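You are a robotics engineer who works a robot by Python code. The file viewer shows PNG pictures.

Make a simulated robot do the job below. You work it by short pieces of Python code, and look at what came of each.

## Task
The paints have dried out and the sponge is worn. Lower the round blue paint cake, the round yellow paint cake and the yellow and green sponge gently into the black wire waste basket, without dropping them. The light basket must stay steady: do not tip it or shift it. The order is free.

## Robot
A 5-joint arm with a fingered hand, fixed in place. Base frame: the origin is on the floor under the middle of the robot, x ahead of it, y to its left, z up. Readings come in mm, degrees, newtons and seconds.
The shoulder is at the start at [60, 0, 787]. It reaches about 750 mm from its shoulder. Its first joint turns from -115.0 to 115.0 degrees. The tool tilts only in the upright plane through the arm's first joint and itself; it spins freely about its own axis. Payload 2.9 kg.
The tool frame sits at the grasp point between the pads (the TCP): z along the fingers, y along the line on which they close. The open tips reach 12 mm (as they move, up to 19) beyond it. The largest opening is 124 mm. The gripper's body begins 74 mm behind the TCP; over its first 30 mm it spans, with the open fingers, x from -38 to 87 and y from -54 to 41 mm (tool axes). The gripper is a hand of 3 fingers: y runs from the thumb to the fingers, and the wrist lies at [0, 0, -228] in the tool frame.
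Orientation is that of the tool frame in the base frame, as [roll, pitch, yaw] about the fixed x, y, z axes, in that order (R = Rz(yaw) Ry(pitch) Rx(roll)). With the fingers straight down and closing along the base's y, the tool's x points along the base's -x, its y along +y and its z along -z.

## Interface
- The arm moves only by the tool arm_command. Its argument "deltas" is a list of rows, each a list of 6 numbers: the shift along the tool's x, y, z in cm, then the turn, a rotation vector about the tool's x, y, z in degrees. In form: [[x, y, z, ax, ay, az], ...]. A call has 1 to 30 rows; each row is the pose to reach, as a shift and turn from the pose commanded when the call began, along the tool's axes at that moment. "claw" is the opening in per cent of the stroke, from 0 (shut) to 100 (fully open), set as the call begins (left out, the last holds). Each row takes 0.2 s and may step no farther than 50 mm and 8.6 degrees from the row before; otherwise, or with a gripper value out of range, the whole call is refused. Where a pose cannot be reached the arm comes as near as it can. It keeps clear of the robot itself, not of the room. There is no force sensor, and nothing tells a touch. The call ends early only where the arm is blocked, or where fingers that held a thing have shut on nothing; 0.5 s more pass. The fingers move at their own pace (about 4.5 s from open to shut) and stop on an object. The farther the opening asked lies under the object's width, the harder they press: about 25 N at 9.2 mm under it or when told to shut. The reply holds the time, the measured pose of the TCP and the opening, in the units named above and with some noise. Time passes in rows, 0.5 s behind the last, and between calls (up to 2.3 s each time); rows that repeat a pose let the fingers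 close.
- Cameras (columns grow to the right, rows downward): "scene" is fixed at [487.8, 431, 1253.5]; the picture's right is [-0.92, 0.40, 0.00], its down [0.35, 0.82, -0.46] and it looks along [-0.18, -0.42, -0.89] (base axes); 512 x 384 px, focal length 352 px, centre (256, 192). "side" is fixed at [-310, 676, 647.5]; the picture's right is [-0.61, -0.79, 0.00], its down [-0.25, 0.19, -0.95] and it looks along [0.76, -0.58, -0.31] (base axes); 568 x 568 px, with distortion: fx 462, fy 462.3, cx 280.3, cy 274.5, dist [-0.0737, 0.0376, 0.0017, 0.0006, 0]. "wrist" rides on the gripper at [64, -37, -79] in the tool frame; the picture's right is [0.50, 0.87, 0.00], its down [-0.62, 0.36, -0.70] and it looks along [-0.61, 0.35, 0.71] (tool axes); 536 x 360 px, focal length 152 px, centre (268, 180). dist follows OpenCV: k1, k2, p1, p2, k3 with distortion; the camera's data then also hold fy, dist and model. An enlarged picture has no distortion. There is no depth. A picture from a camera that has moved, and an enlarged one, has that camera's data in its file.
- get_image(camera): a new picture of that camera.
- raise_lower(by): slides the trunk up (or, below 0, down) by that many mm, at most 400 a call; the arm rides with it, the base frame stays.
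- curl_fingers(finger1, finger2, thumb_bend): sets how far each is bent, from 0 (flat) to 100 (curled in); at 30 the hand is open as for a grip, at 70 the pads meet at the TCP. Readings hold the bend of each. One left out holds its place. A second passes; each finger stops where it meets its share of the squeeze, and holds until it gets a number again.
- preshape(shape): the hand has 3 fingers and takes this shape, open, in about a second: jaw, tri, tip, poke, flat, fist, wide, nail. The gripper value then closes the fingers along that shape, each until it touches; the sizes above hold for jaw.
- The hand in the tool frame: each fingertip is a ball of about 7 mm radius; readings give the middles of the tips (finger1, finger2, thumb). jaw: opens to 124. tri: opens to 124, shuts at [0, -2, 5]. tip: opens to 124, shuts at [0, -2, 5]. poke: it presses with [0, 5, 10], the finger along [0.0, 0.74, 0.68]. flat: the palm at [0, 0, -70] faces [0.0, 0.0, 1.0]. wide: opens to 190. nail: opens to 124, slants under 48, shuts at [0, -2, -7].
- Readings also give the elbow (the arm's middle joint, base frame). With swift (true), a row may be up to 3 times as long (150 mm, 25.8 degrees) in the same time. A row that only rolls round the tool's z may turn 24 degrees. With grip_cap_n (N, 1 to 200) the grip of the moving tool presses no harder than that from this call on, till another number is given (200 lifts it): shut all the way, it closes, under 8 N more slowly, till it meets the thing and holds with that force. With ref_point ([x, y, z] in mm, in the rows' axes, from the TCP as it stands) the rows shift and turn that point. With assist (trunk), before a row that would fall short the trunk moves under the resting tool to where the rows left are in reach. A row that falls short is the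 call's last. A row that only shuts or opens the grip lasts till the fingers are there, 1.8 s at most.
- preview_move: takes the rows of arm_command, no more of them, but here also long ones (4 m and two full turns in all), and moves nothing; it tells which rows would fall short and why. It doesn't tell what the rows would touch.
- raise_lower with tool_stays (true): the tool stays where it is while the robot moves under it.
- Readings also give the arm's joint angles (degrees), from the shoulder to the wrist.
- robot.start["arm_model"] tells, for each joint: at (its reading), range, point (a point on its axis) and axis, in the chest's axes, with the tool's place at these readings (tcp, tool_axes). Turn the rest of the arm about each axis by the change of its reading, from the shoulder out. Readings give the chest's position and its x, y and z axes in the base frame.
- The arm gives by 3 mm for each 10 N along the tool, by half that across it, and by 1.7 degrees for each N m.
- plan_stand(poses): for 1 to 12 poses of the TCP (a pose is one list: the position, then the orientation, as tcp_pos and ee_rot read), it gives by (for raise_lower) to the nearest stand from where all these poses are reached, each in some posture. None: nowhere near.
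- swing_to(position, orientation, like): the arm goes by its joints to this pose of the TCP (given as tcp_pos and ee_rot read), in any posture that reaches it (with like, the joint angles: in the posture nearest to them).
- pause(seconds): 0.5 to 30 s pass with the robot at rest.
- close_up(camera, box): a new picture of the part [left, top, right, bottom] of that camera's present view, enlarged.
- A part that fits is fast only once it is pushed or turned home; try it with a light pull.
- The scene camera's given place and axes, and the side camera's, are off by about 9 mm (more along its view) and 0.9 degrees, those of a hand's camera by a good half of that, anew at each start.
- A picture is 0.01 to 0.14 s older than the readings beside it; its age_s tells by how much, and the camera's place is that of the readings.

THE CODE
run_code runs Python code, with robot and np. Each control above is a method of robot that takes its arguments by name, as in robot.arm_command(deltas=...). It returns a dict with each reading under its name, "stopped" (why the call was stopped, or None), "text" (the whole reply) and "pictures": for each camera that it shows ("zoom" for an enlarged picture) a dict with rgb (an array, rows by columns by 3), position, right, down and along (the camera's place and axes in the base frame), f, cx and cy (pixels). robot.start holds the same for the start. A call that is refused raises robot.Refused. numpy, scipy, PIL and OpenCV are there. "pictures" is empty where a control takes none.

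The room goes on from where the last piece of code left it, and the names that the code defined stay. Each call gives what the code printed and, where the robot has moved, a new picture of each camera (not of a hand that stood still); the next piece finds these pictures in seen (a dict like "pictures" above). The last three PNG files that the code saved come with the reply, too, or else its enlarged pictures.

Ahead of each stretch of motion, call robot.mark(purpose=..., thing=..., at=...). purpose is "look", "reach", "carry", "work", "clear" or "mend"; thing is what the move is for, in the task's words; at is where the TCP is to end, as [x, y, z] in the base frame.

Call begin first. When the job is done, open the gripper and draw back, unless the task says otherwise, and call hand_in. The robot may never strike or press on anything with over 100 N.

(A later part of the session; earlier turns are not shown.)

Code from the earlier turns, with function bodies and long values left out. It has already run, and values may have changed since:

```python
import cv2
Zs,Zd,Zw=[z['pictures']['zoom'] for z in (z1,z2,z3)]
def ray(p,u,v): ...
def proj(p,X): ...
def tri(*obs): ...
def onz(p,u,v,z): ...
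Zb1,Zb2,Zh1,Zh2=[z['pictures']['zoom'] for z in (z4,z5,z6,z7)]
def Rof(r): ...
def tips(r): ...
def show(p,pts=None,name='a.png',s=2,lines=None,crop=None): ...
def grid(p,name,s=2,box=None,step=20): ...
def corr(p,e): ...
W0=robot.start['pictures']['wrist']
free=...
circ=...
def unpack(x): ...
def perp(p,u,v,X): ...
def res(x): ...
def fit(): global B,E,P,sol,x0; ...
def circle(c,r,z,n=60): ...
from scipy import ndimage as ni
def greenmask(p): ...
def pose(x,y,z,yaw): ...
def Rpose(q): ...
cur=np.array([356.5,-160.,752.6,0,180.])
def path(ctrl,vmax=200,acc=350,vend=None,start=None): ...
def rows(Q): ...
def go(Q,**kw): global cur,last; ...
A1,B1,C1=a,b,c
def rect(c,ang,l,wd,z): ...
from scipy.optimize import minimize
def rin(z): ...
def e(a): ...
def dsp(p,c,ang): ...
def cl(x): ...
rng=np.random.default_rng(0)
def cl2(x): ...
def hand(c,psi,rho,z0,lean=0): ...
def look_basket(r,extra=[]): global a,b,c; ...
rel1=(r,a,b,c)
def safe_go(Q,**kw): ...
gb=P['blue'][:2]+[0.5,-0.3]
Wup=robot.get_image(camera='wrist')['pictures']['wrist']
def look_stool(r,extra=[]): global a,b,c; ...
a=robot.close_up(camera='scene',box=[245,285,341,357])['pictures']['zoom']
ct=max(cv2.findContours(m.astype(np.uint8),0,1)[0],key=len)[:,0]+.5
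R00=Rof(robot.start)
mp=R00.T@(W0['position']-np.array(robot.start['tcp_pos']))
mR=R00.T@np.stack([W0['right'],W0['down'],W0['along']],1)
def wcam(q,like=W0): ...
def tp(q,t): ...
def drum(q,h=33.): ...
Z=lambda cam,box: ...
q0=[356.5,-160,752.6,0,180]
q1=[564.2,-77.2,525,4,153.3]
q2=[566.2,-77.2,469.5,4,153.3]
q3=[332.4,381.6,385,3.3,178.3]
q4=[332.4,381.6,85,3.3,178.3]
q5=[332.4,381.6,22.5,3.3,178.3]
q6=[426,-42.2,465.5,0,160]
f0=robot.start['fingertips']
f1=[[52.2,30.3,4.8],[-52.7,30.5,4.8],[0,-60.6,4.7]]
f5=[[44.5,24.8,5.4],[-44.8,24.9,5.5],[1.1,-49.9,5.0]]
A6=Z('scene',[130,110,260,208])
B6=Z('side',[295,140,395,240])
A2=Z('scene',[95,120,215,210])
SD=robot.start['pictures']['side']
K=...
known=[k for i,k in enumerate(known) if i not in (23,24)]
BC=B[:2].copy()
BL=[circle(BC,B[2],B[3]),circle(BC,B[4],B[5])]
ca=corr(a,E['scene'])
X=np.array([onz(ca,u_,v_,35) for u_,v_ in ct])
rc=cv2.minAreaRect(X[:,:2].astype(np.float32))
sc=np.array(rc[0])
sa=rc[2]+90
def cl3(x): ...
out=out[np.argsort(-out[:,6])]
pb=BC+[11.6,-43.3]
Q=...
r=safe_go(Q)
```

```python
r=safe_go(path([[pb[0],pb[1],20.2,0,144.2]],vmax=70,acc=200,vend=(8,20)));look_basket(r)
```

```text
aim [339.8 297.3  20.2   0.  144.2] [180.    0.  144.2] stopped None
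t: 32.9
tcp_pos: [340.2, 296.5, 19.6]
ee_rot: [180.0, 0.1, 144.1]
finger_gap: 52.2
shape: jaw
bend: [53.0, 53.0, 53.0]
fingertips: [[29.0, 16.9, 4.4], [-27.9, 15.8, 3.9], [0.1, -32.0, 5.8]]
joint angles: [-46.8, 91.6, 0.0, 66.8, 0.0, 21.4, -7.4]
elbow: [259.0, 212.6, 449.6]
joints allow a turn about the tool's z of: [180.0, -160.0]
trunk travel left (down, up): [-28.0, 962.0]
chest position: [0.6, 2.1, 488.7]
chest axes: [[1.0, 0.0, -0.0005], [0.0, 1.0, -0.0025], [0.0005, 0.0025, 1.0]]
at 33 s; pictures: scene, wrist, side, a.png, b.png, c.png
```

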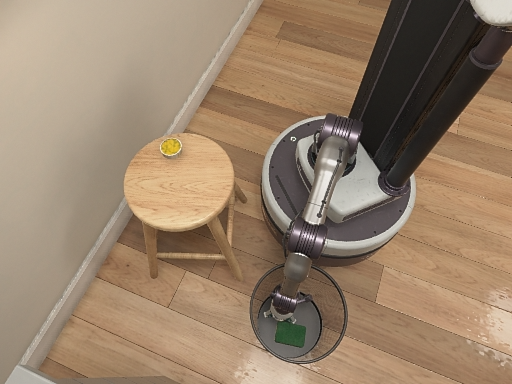

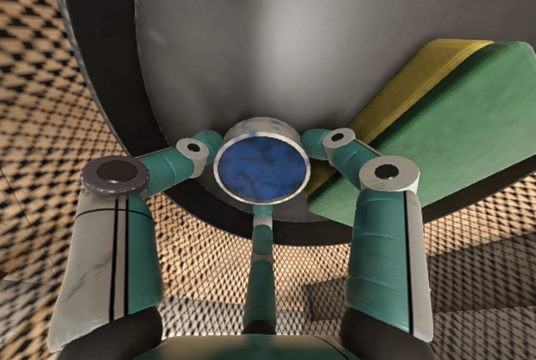

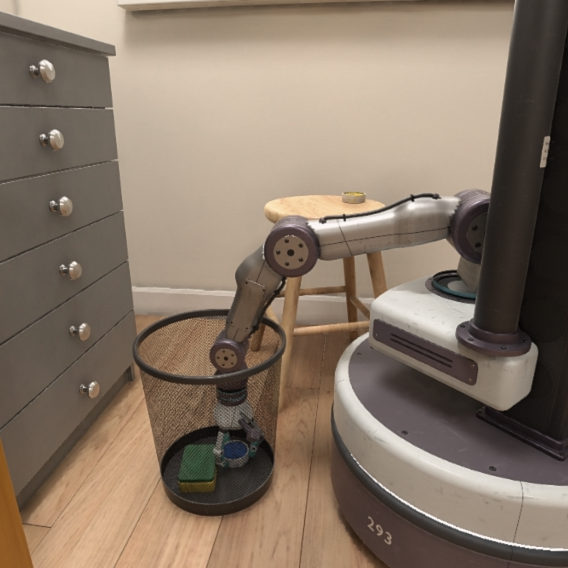

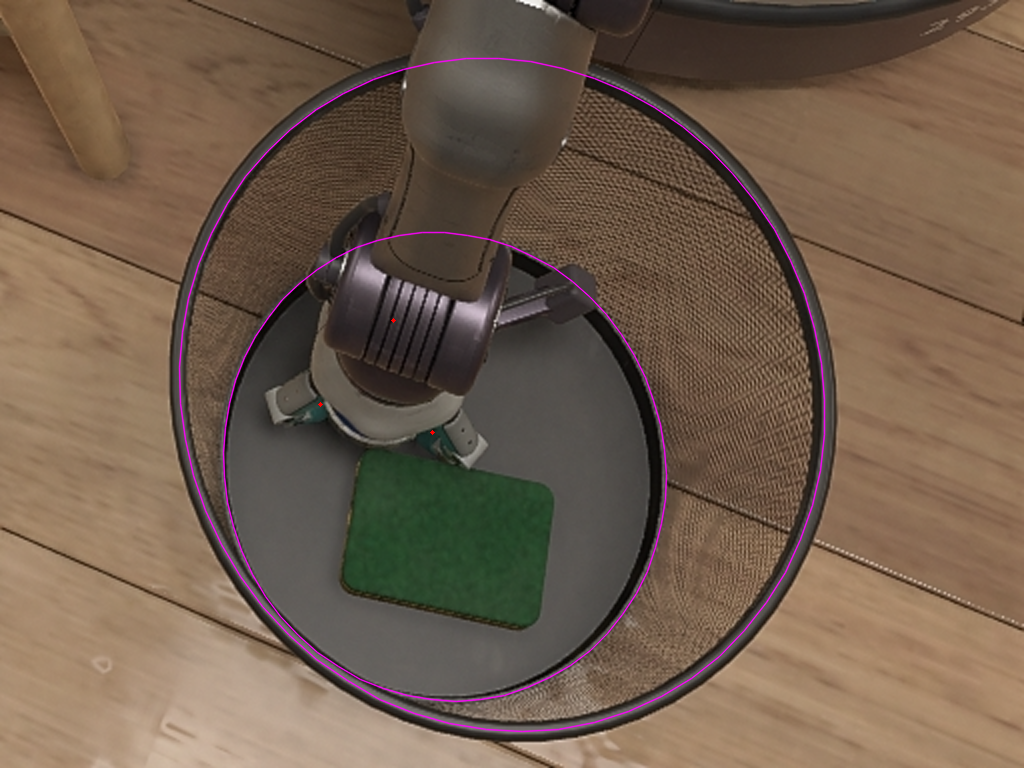

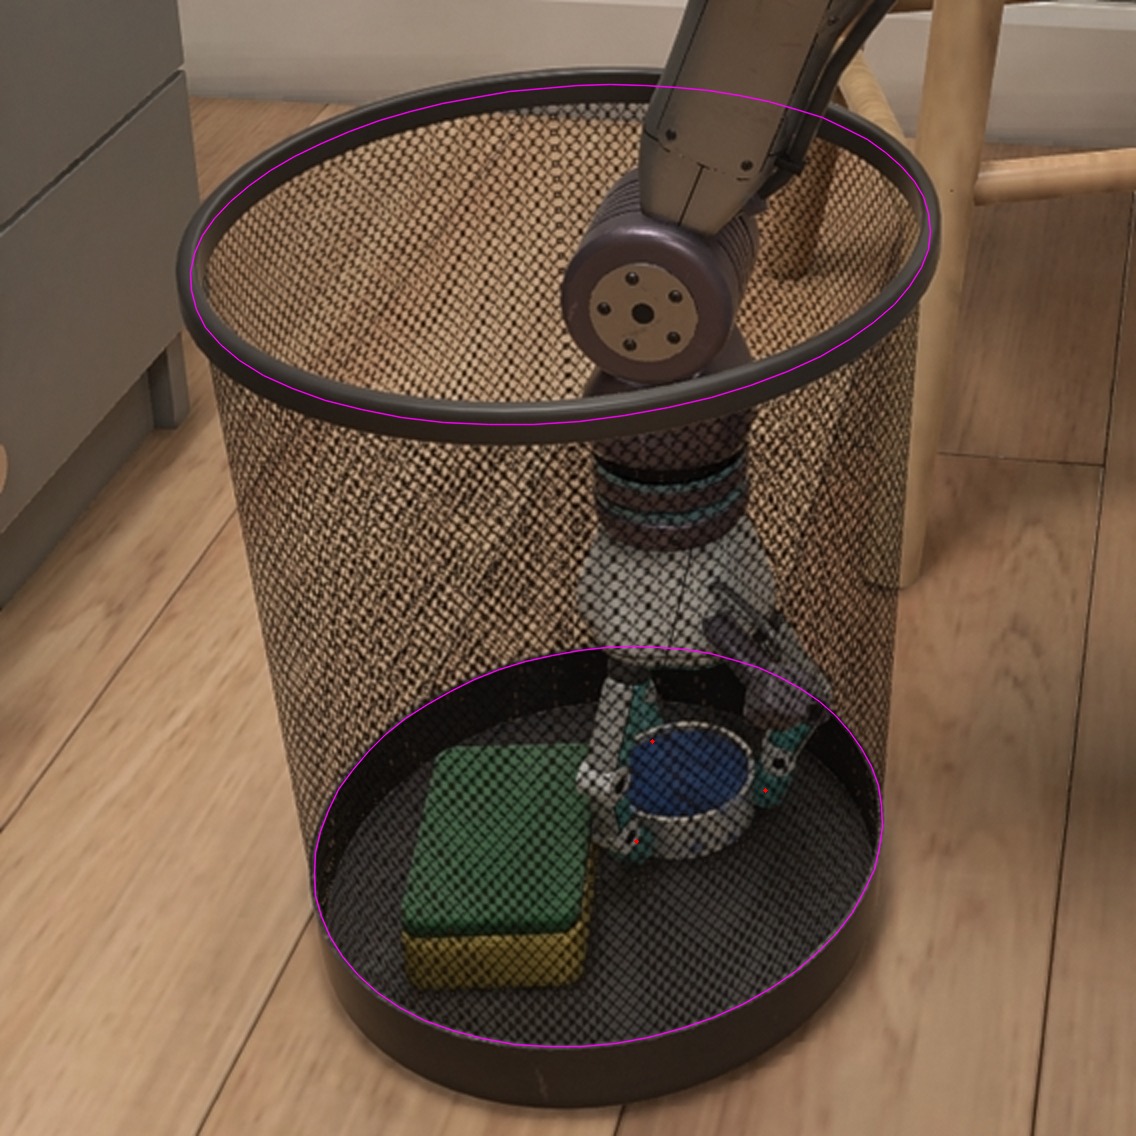

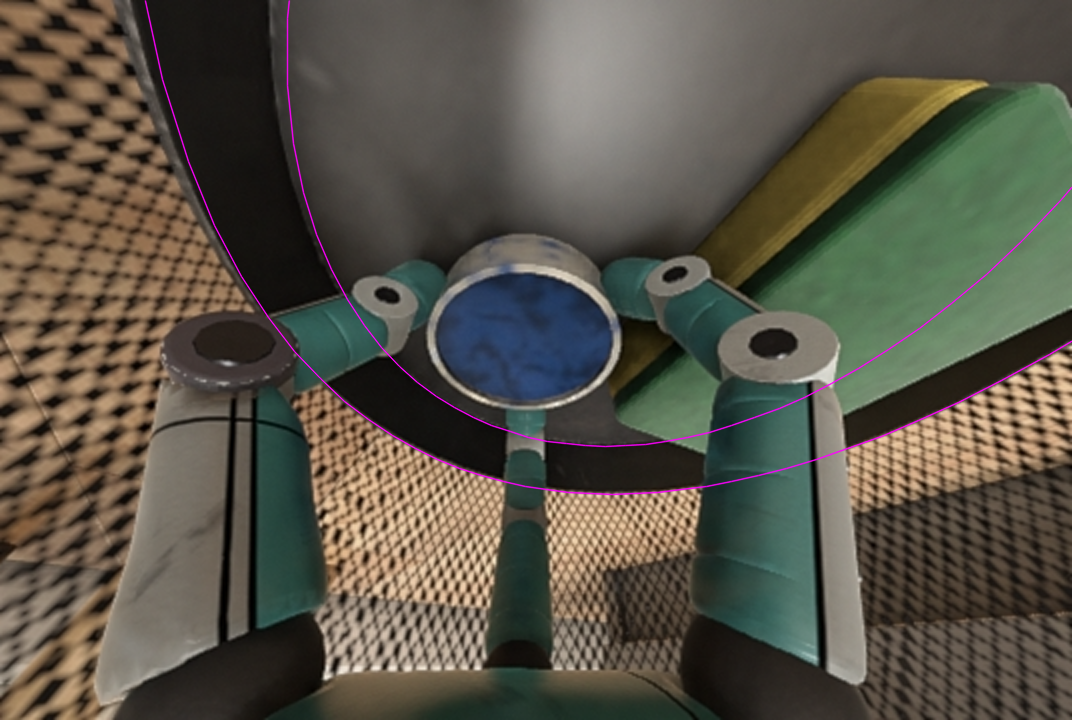

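```python
robot.mark(purpose='clear',thing='round blue paint cake',at=[float(pb[0]),float(pb[1]),335.])
r=go(np.array([cur]),claw=53);look_basket(r)
gy=np.array([487.6,-158.0])
Q1=path([[pb[0],pb[1],335,0,144.2]],vmax=200,acc=280)
Q2=path([[345,275,520,0,156],[420,80,525,0,176],[gy[0]-10,gy[1]+6,515,0,200],[gy[0],gy[1],486,0,200],[gy[0],gy[1],465.2,0,200]],vmax=210,vend=(20,60),start=Q1[-1]);print(Q2)
print(robot.preview_move(deltas=rows(np.vstack([Q1[::3],Q2])))['text'])
```

```text
aim [339.8 297.3  20.2   0.  144.2] [180.    0.  144.2] stopped None
t: 33.8
tcp_pos: [340.2, 296.4, 19.5]
ee_rot: [180.0, 0.1, 144.1]
finger_gap: 65.7
shape: jaw
bend: [49.0, 49.0, 49.0]
fingertips: [[34.2, 20.4, 5.0], [-33.3, 20.0, 5.1], [-0.2, -38.8, 5.0]]
joint angles: [-46.8, 91.6, 0.0, 66.9, 0.0, 21.4, -7.4]
elbow: [259.0, 212.6, 449.6]
joints allow a turn about the tool's z of: [180.0, -160.0]
trunk travel left (down, up): [-28.0, 962.0]
chest position: [0.7, 2.1, 488.6]
chest axes: [[1.0, 0.0, -0.0005], [0.0, 1.0, -0.0025], [0.0005, 0.0025, 1.0]]
[[ 340.   296.3  343.3    0.   144.7]
 [ 340.9  293.   365.1    0.   146.2]
 [ 343.   285.8  400.2    0.   148.7]
 [ 347.1  273.4  439.8    0.   152. ]
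 [ 353.6  254.8  476.5    0.   155.8]
 [ 363.6  227.4  506.     0.   160.1]
 [ 377.2  191.4  521.2    0.   164.5]
 [ 391.9  152.4  523.     0.   168.6]
 [ 405.7  113.   523.3    0.   172.6]
 [ 418.5   73.3  523.1    0.   176.7]
 [ 430.4   33.3  522.4    0.   180.8]
 [ 441.4   -6.9  521.1    0.   185. ]
 [ 451.6  -47.4  519.5    0.   189.2]
 [ 461.9  -87.7  516.8    0.   193.3]
 [ 472.7 -127.3  512.     0.   197.4]
 [ 482.3 -154.7  501.3    0.   200. ]
 [ 486.4 -157.3  484.2    0.   200. ]
 [ 487.4 -157.9  472.4    0.   200. ]
 [ 487.6 -158.   465.2    0.   200. ]]
every row is in reach
fingertips at the last pose, as now bent (base frame): [[449.0, -151.0, 459.0], [512.0, -128.0, 459.0], [501.0, -195.0, 459.0]]
at 34 s; pictures: scene, wrist, side, a.png, b.png, c.png
```

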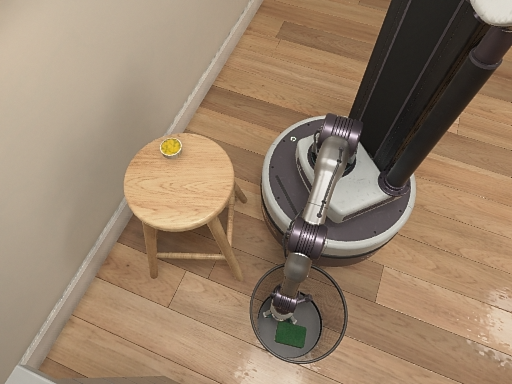

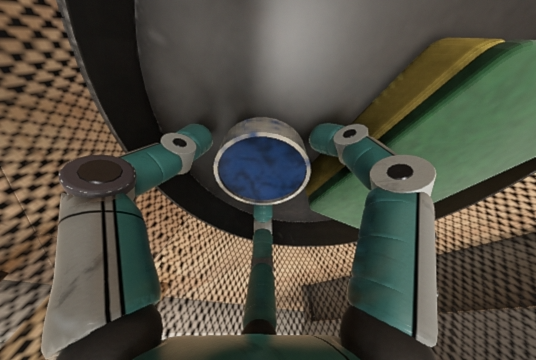

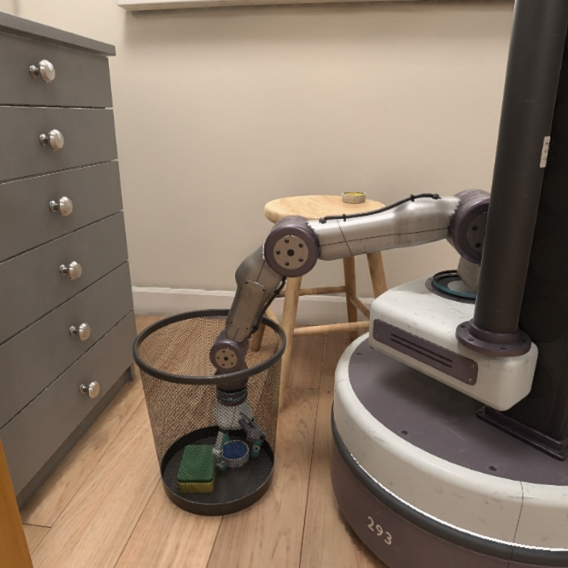

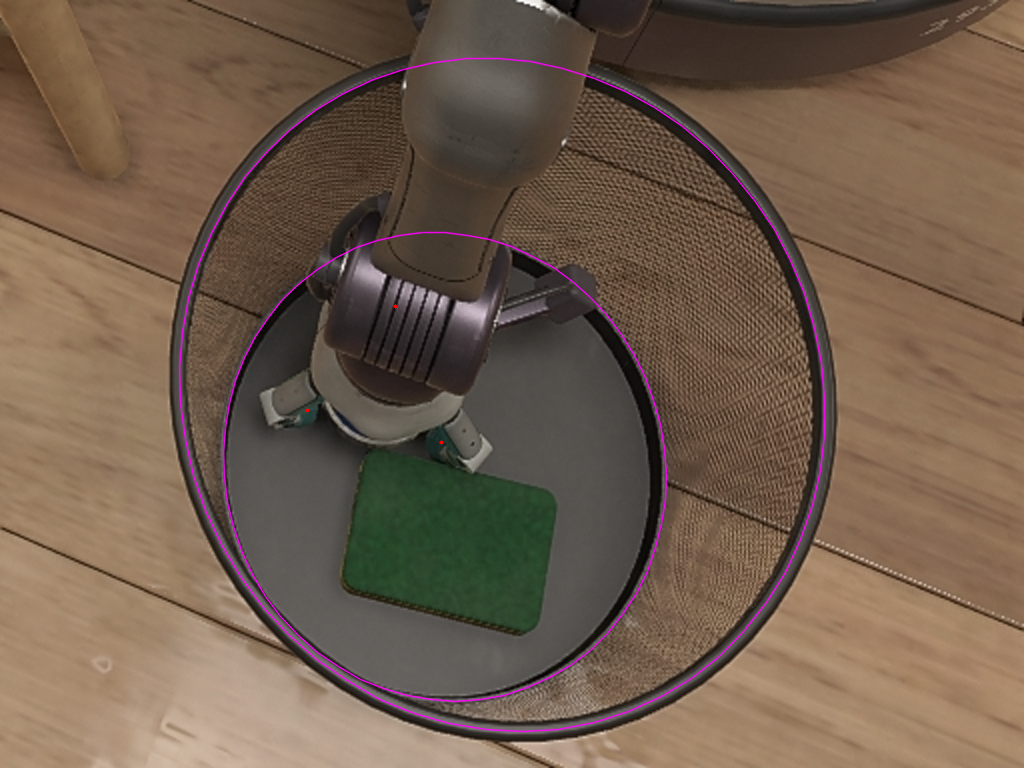

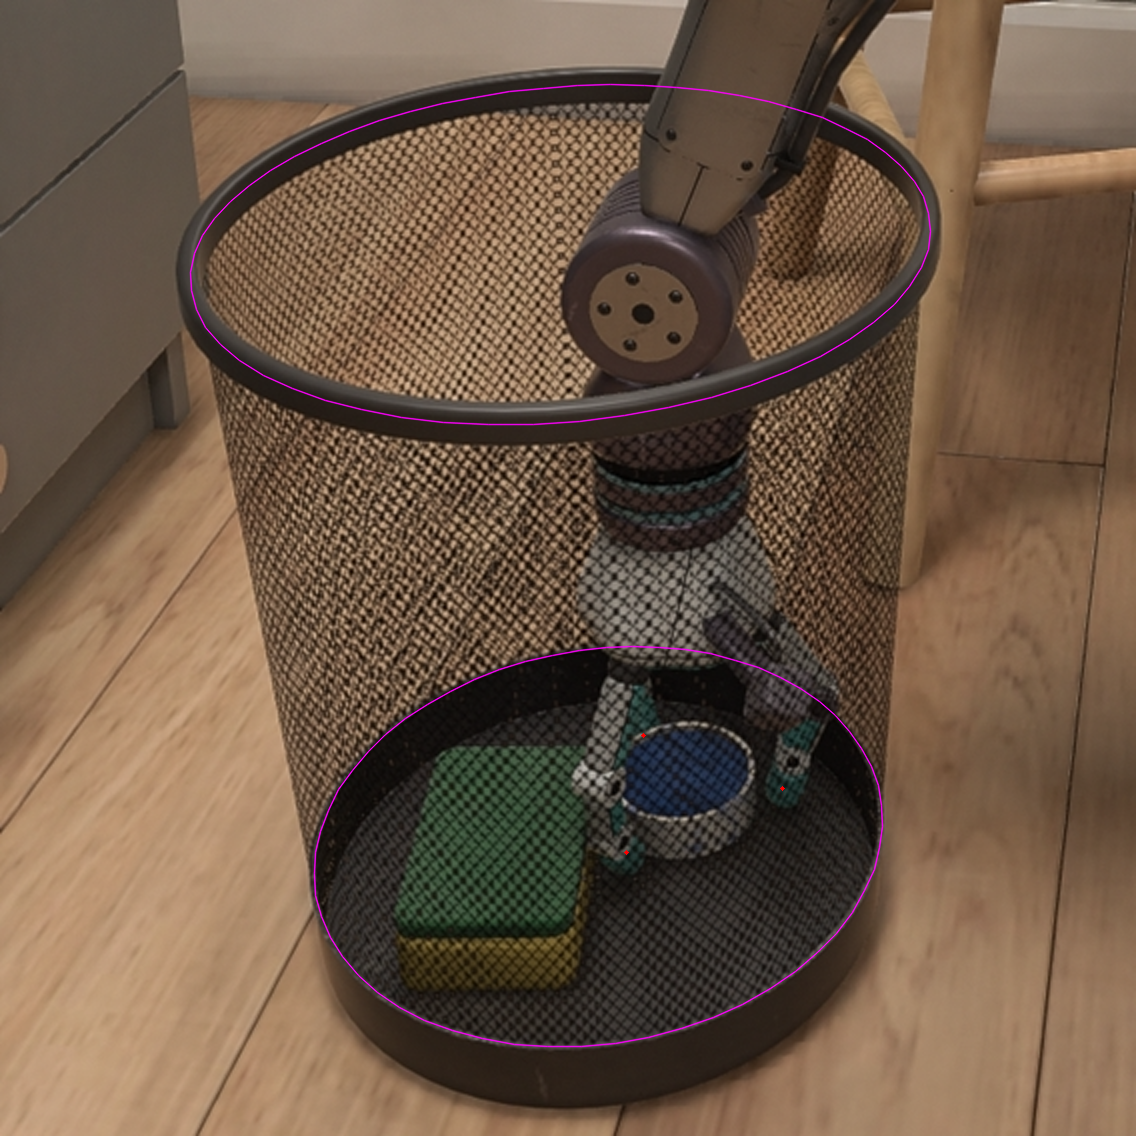

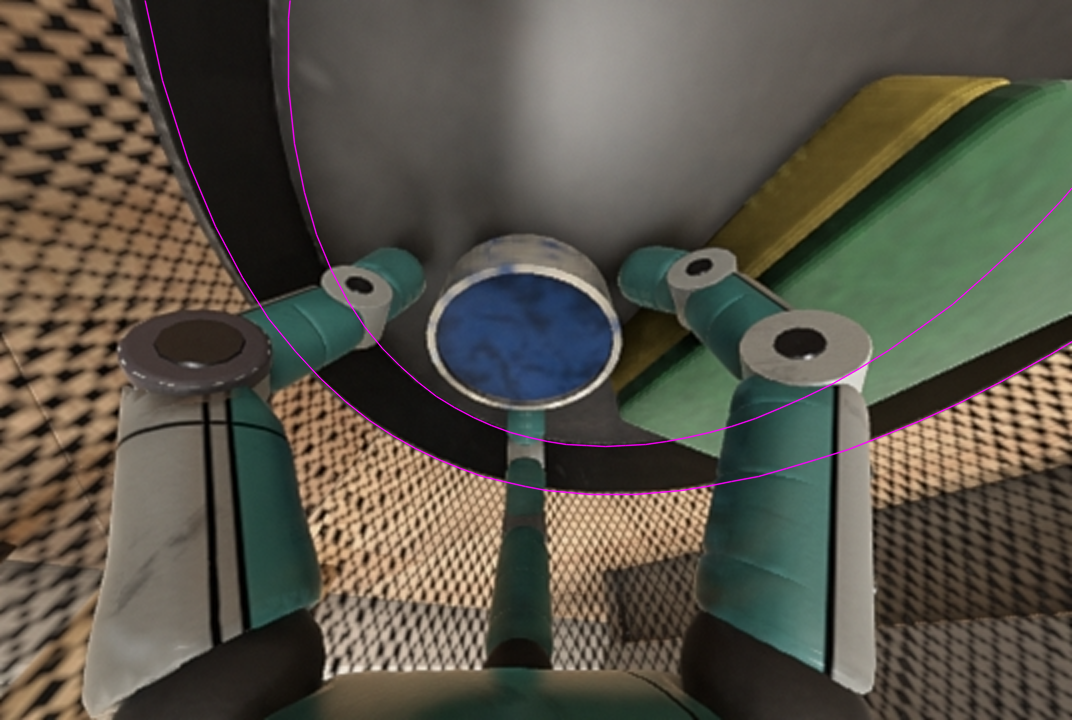

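```python
r=safe_go(Q1);Wup2=robot.get_image(camera='wrist')['pictures']['wrist'];qup2=cur.copy()
Q2=path([[345,275,520,0,156],[420,80,525,0,176],[gy[0]-10,gy[1]+5,515,0,200],[gy[0],gy[1],486,0,200],[gy[0],gy[1],465.2,0,200]],vmax=210,vend=(32,55))
robot.mark(purpose='reach',thing='round yellow paint cake',at=[float(gy[0]),float(gy[1]),465.2])
r=safe_go(Q2,claw=70);look_stool(r,[circle(P['yel'],29,469.2)])
```

```text
aim [339.8 297.3 335.    0.  144.2] [180.    0.  144.2] stopped None
t: 36.7
tcp_pos: [338.5, 298.3, 334.5]
ee_rot: [179.9, 0.1, 144.1]
finger_gap: 66.0
shape: jaw
bend: [49.0, 49.0, 48.0]
fingertips: [[34.2, 20.4, 5.0], [-33.3, 20.0, 5.1], [0.2, -39.8, 5.2]]
joint angles: [-46.8, 40.6, 0.0, 91.1, 0.0, 48.1, -7.3]
elbow: [209.3, 156.1, 688.0]
joints allow a turn about the tool's z of: [180.0, -160.0]
trunk travel left (down, up): [-28.0, 962.0]
chest position: [0.6, 2.0, 488.6]
chest axes: [[1.0, 0.0, -0.0003], [0.0, 1.0, -0.0023], [0.0003, 0.0023, 1.0]]
aim [ 487.6 -158.   465.2    0.   200. ] [ 180.    0. -160.] stopped None
t: 41.0
tcp_pos: [486.7, -158.4, 465.1]
ee_rot: [180.0, -0.2, -160.1]
finger_gap: 83.5
shape: jaw
bend: [42.0, 43.0, 44.0]
fingertips: [[43.2, 25.0, 4.8], [-43.5, 25.1, 4.9], [-0.3, -49.4, 5.2]]
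joint angles: [20.4, 43.9, 0.0, 50.5, 0.0, 85.7, -130.4]
elbow: [273.7, -80.5, 674.9]
joints allow a turn about the tool's z of: [300.0, -40.0]
trunk travel left (down, up): [-28.0, 962.0]
chest position: [0.9, -0.3, 488.5]
chest axes: [[1.0, 0.0, -0.0009], [0.0, 1.0, -0.0004], [0.0009, 0.0004, 1.0]]
at 41 s; pictures: scene, wrist, side, a.png, b.png, c.png
```

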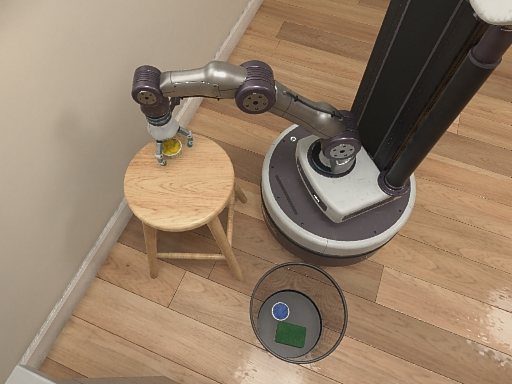

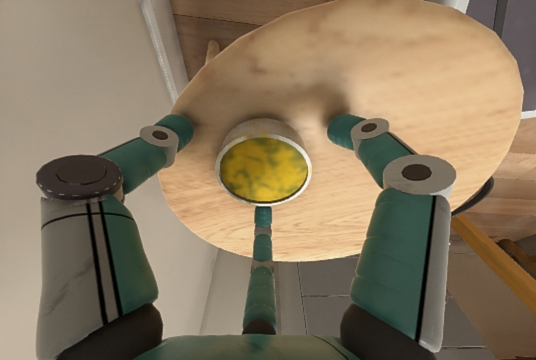

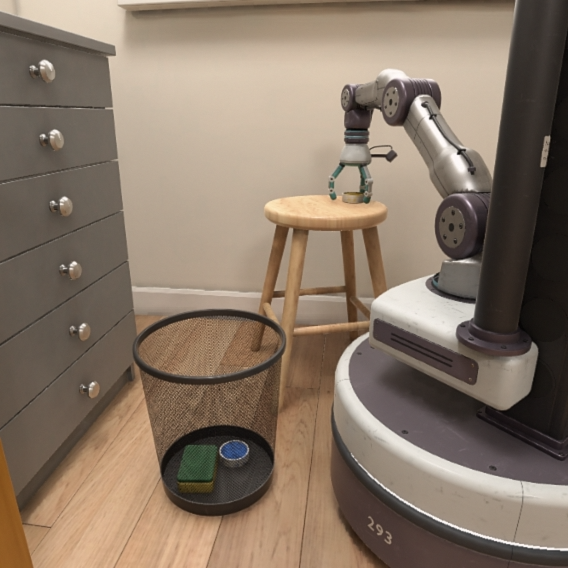

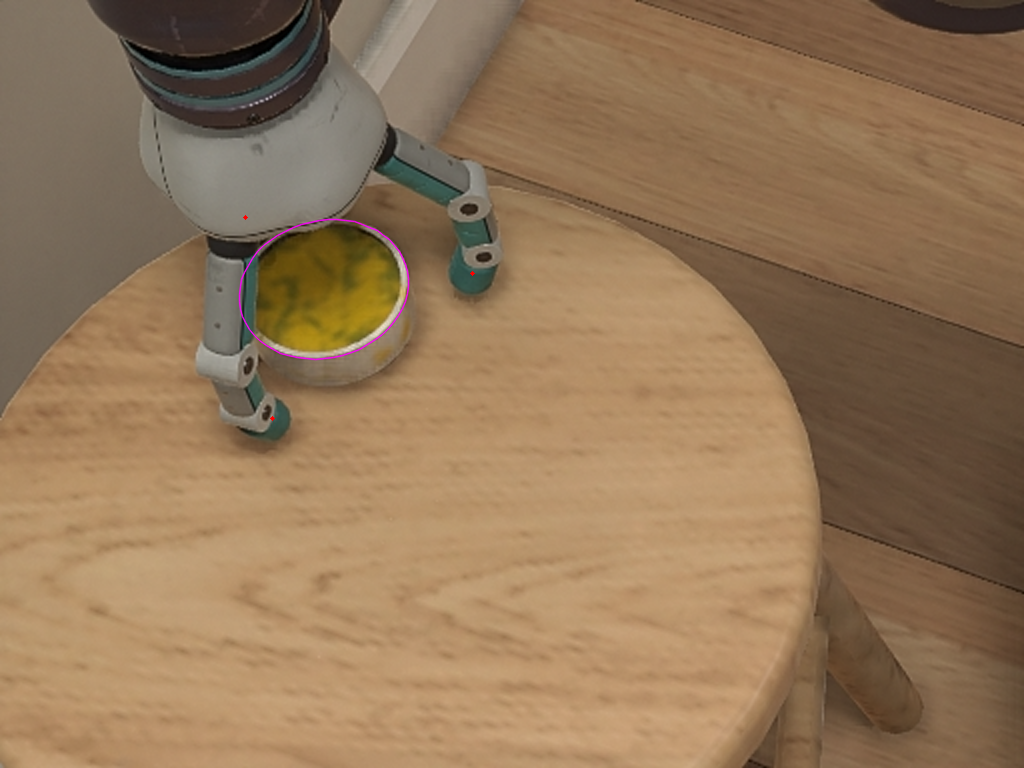

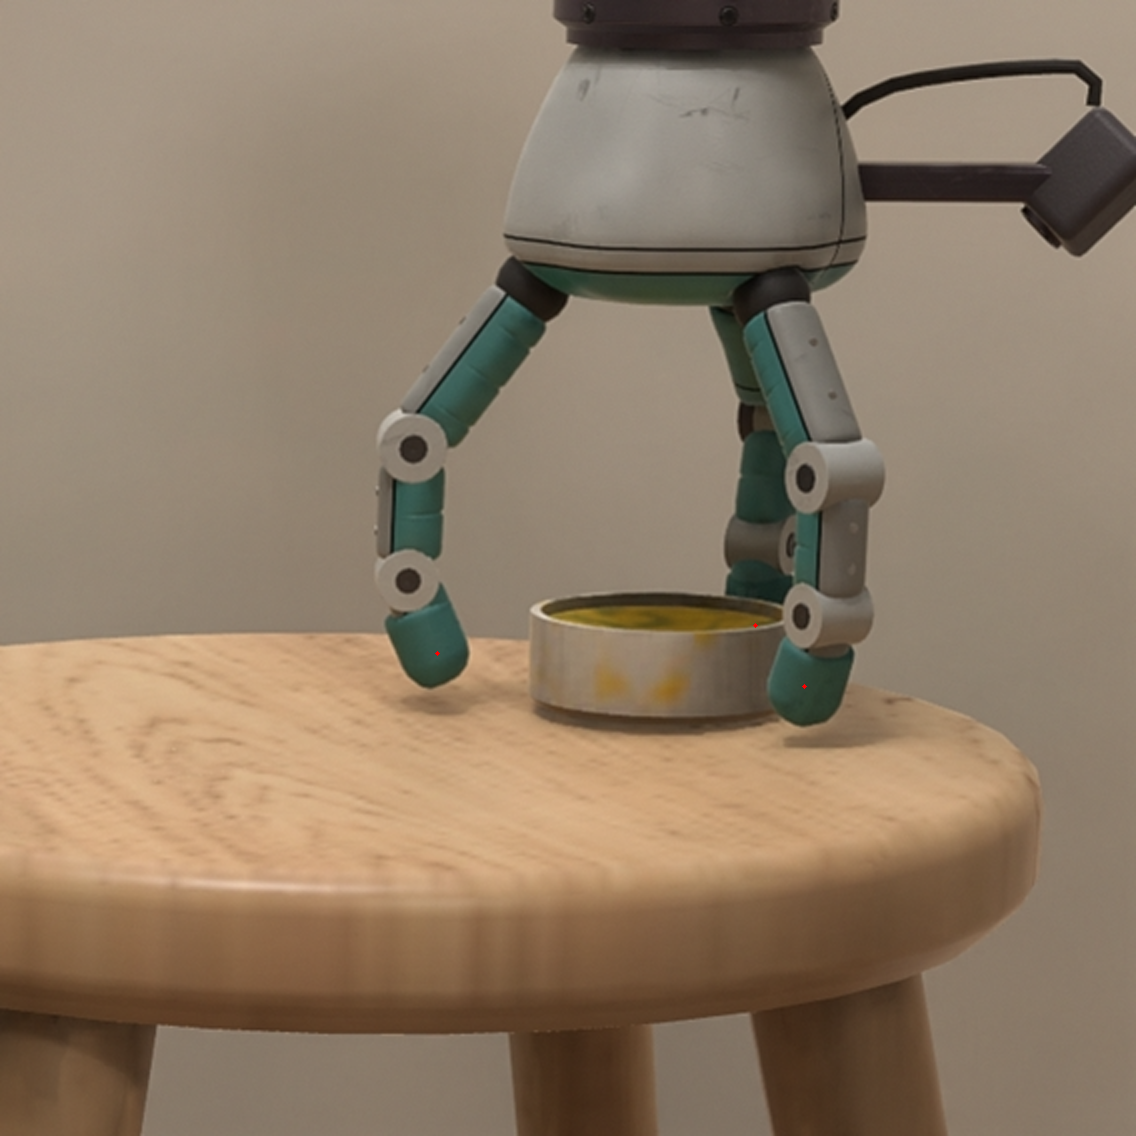

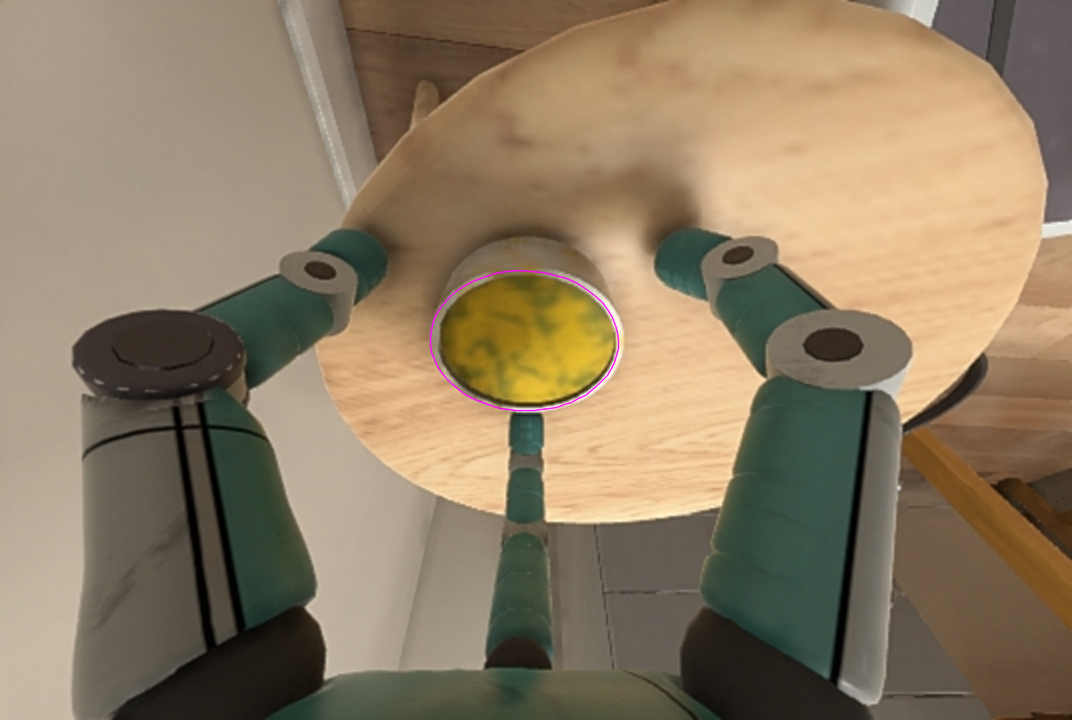

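```python
r=go(np.array([cur]),claw=38,grip_cap_n=12)
look_stool(r,[circle(P['yel'],29,469.2)])
a=robot.close_up(camera='scene',box=[245,285,341,357])['pictures']['zoom'];ca=corr(a,E['scene'])
m=greenmask(ca);ct=max(cv2.findContours(m.astype(np.uint8),0,1)[0],key=len)[:,0]+.5
X=np.array([onz(ca,u_,v_,35) for u_,v_ in ct]);rc=cv2.minAreaRect(X[:,:2].astype(np.float32));print(rc)
sc=np.array(rc[0]);sa=rc[2]+(90 if rc[1][0]<rc[1][1] else 0)
im=ca['rgb'].astype(int);mb=im[...,2]>im[...,0]+35;l,n=ni.label(mb);mb=l==1+np.argmax(ni.sum(mb,l,range(1,n+1)));vv,uu=np.nonzero(mb)
bl=onz(ca,uu.mean()+.5,vv.mean()+.5,22.5)[:2];print(bl,pb)
def cl4(x):
    B_=BC+x[:2];h=hand(B_,x[2],40,20)
    wall=[rin(z)-np.linalg.norm(p-BC)-r_ for p,r_,z,_ in h]
    ob=[dsp(B_,sc,sa)-29,np.linalg.norm(bl-B_)-58]+[dsp(p,sc,sa)-r_ for p,r_,z,k in h if k]+[np.linalg.norm(p-bl)-29-r_ for p,r_,z,k in h if k]
    return np.array(wall),np.array(ob)
for p0 in (266,300):
    o=minimize(lambda x:-x[3],[-45,-4,p0,0],constraints=[dict(type='ineq',fun=lambda x:np.r_[cl4(x)[0]-x[3],cl4(x)[1]-np.r_[4,4,[1.5]*6,[3]*6]])],method='SLSQP')
    print(o.x,cl4(o.x))
    if p0==266: best=o.x
py=BC+best[:2]
show(ca,None,'a.png',lines=BL[1:]+[circle(py,29,24)]+[circle(p,r_,z) for p,r_,z,k in hand(py,best[2],40,20) if k])
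```

```text
aim [ 487.6 -158.   465.2    0.   200. ] [ 180.    0. -160.] stopped None
t: 42.3
tcp_pos: [486.7, -158.3, 465.1]
ee_rot: [180.0, -0.2, -160.1]
finger_gap: 52.6
shape: jaw
bend: [54.0, 53.0, 53.0]
fingertips: [[28.8, 16.0, 5.8], [-28.2, 16.2, 3.8], [-0.1, -31.6, 5.4]]
joint angles: [20.3, 43.8, 0.0, 50.5, 0.0, 85.7, -130.3]
elbow: [273.7, -80.5, 674.9]
joints allow a turn about the tool's z of: [300.0, -40.0]
trunk travel left (down, up): [-28.0, 962.0]
chest position: [1.0, -0.3, 488.5]
chest axes: [[1.0, 0.0, -0.0009], [0.0, 1.0, -0.0004], [0.0009, 0.0004, 1.0]]
((342.0712585449219, 375.6341857910156), (64.88819122314453, 94.8250503540039), 53.72428894042969)
[341.6 296.8] [339.8 297.3]
[-45.   -2.4 265.2   9.9] (array([ 20.5,  16.7,   9.9,  26.3,  22.8,  16.5,  89.2,  91.4,  87.4,  12.7,  48.7,  28.7, 100.7,  56.2,  28.4]), array([ 4. , 13.6, 65.5, 70. , 14.4, 15.6,  4.6,  1.5, 45.2, 47.2, 71.7, 76. ,  5.8,  3. ]))
[-45.  -23.2 297.2   8.2] (array([18.2, 14.7,  8.2, 18.2, 14.7,  8.2, 86.3, 91.9, 95.8, 18.5, 58.3, 23.7, 92.9, 39. , 18.9]), array([20.8,  4. , 75.6, 79.3, 46. , 47. ,  6.5,  1.5, 26.9, 28.3, 64.8, 69.3,  8.7,  8.2]))
at 42 s; pictures: scene, wrist, side, b.png, c.png, a.png
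```

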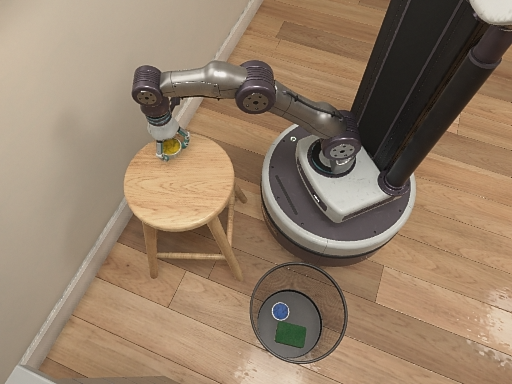

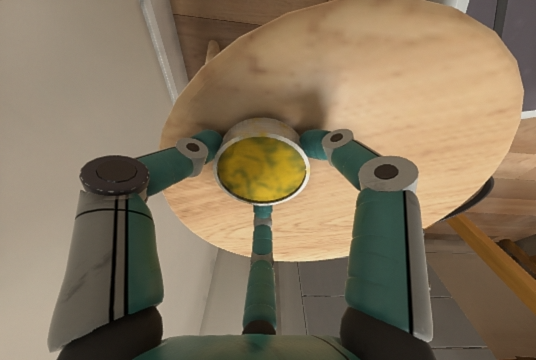

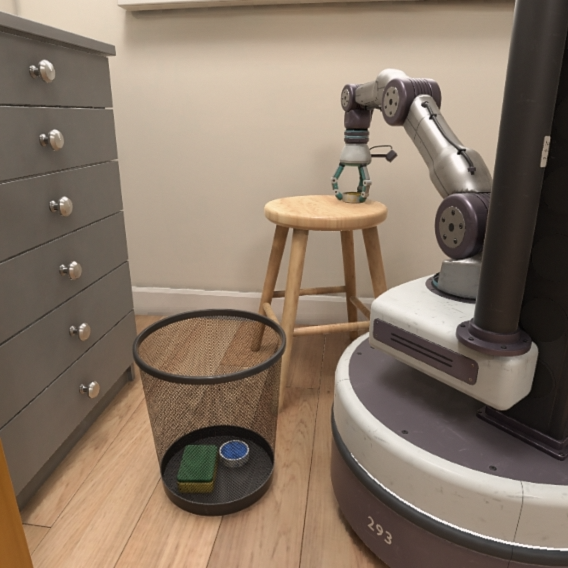

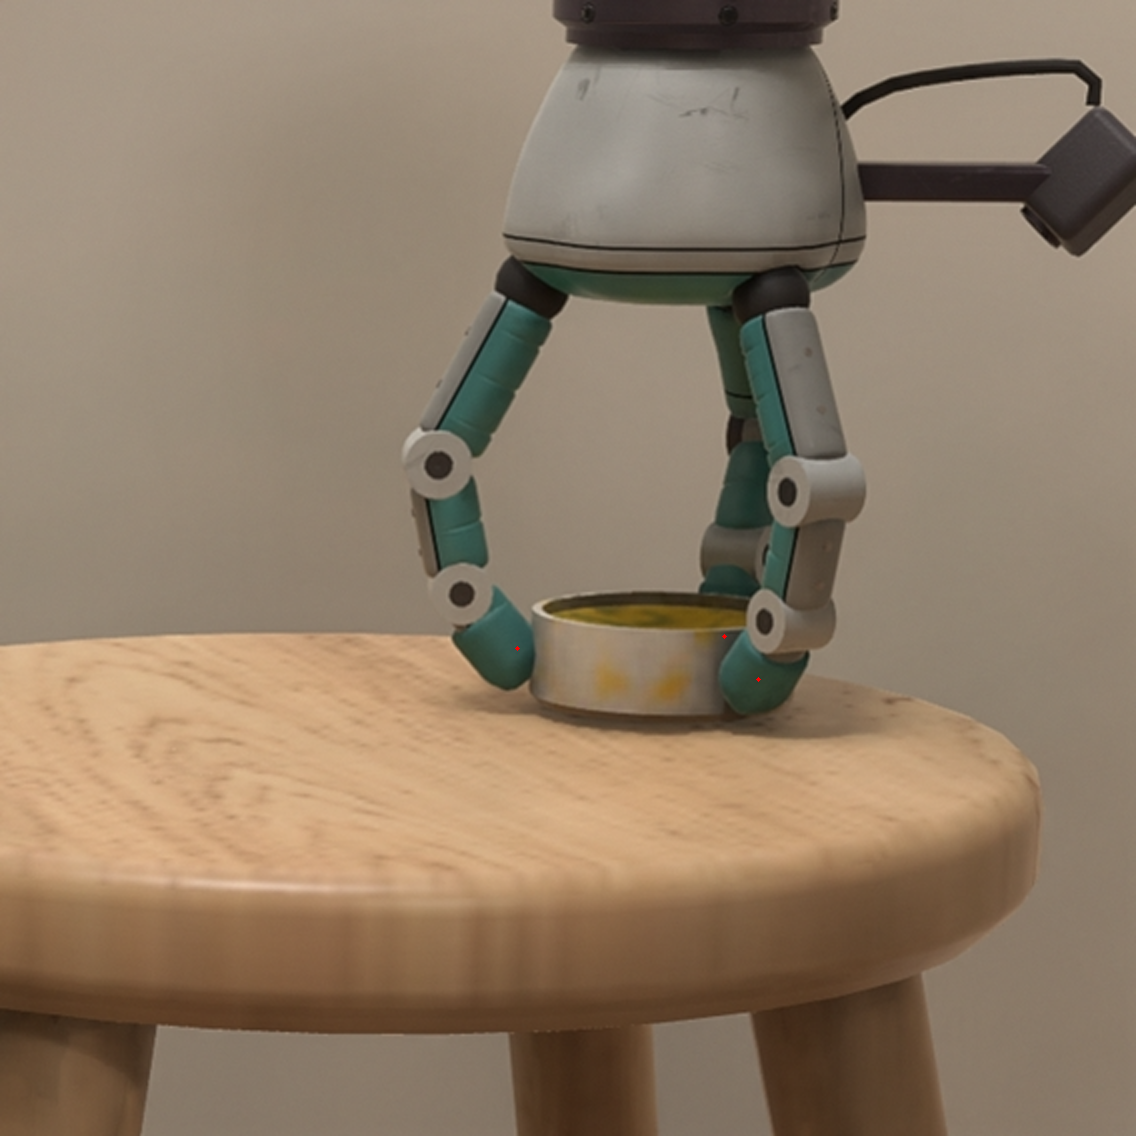

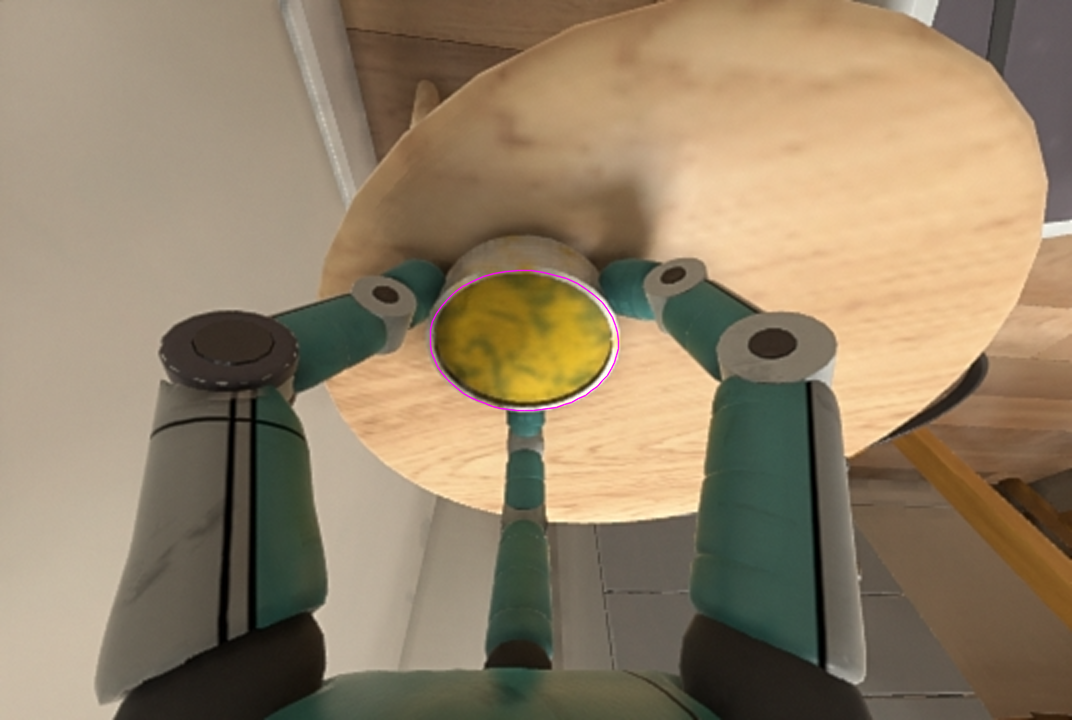

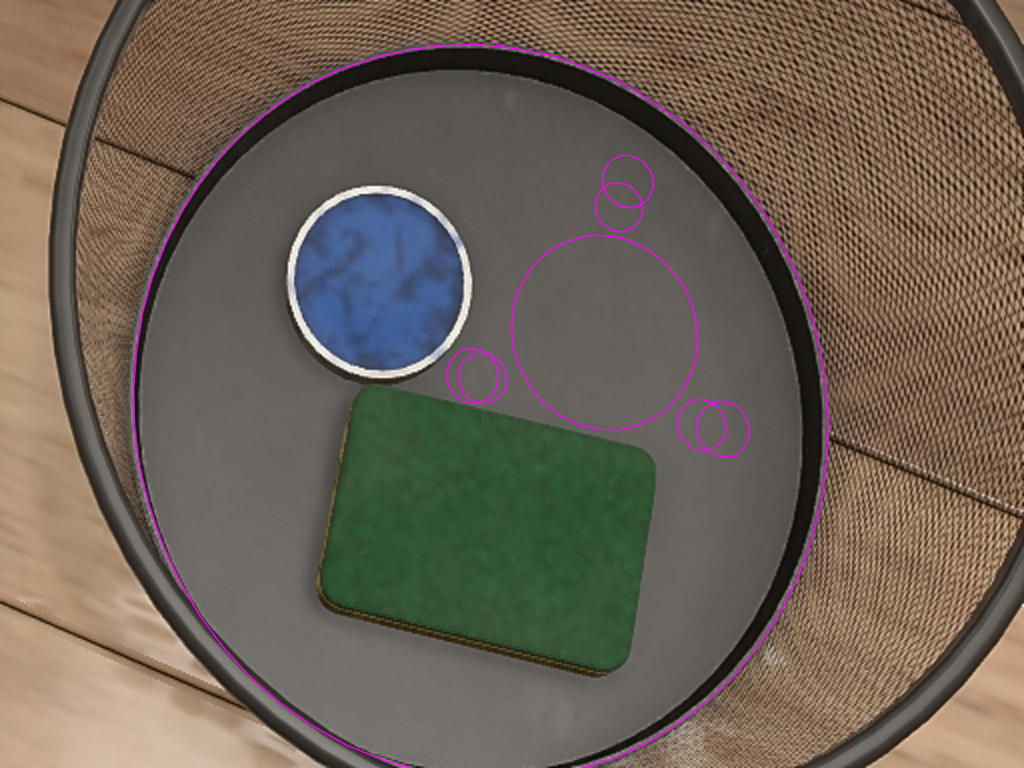

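```python
py=BC+[-46.5,-2.8];yw=264.5
Q=path([[gy[0]-2,gy[1]+1,490,0,200],[gy[0]-15,gy[1]+20,515,0,203],[390,110,525,0,235],[py[0],py[1],500,0,yw-3],[py[0],py[1],300,0,yw],[py[0],py[1],70,0,yw]],vmax=210,acc=320);print(Q)
robot.mark(purpose='carry',thing='round yellow paint cake',at=[float(py[0]),float(py[1]),20.])
r=safe_go(Q);look_basket(r,[circle(py,29,5),circle(bl,29,24),rect(sc,sa,95,64,35.5)])
```

```text
[[ 486.9 -157.5  472.1    0.   200. ]
 [ 483.4 -153.6  491.     0.   200.6]
 [ 472.2 -131.7  509.3    0.   203.7]
 [ 458.1  -93.   515.     0.   208.8]
 [ 444.5  -53.5  518.     0.   213.9]
 [ 431.2  -13.7  520.     0.   219. ]
 [ 417.6   26.   521.2    0.   224.1]
 [ 403.2   65.4  521.4    0.   229.1]
 [ 388.   104.5  520.7    0.   233.9]
 [ 372.   143.3  519.1    0.   238.7]
 [ 355.3  181.7  516.5    0.   243.3]
 [ 337.8  219.7  513.     0.   247.8]
 [ 320.1  257.1  506.4    0.   252.1]
 [ 303.3  292.4  491.4    0.   256.4]
 [ 289.8  320.8  464.2    0.   260.1]
 [ 282.7  335.7  426.     0.   262.4]
 [ 281.7  337.8  384.2    0.   263.2]
 [ 281.7  337.8  342.2    0.   263.7]
 [ 281.7  337.8  300.2    0.   264. ]
 [ 281.7  337.8  258.3    0.   264.2]
 [ 281.7  337.8  216.3    0.   264.3]
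 [ 281.7  337.8  174.3    0.   264.4]
 [ 281.7  337.8  132.5    0.   264.5]
 [ 281.7  337.8   98.9    0.   264.5]
 [ 281.7  337.8   78.1    0.   264.5]
 [ 281.7  337.8   70.     0.   264.5]]
aim [281.7 337.8  70.    0.  264.5] [-180.     0.   -95.5] stopped None
t: 48.0
tcp_pos: [280.7, 337.6, 69.7]
ee_rot: [-180.0, -0.1, -95.7]
finger_gap: 52.3
shape: jaw
bend: [53.0, 53.0, 53.0]
fingertips: [[28.8, 16.0, 5.8], [-28.2, 16.2, 3.8], [-0.1, -31.6, 5.4]]
joint angles: [-56.8, 81.3, 0.0, 78.9, 0.0, 19.8, -117.5]
elbow: [222.0, 245.3, 501.0]
joints allow a turn about the tool's z of: [290.0, -50.0]
trunk travel left (down, up): [-28.0, 962.0]
chest position: [0.7, 1.3, 487.8]
chest axes: [[1.0, 0.0, -0.0003], [0.0, 1.0, -0.0028], [0.0003, 0.0028, 1.0]]
at 48 s; pictures: scene, wrist, side, a.png, b.png, c.png
```

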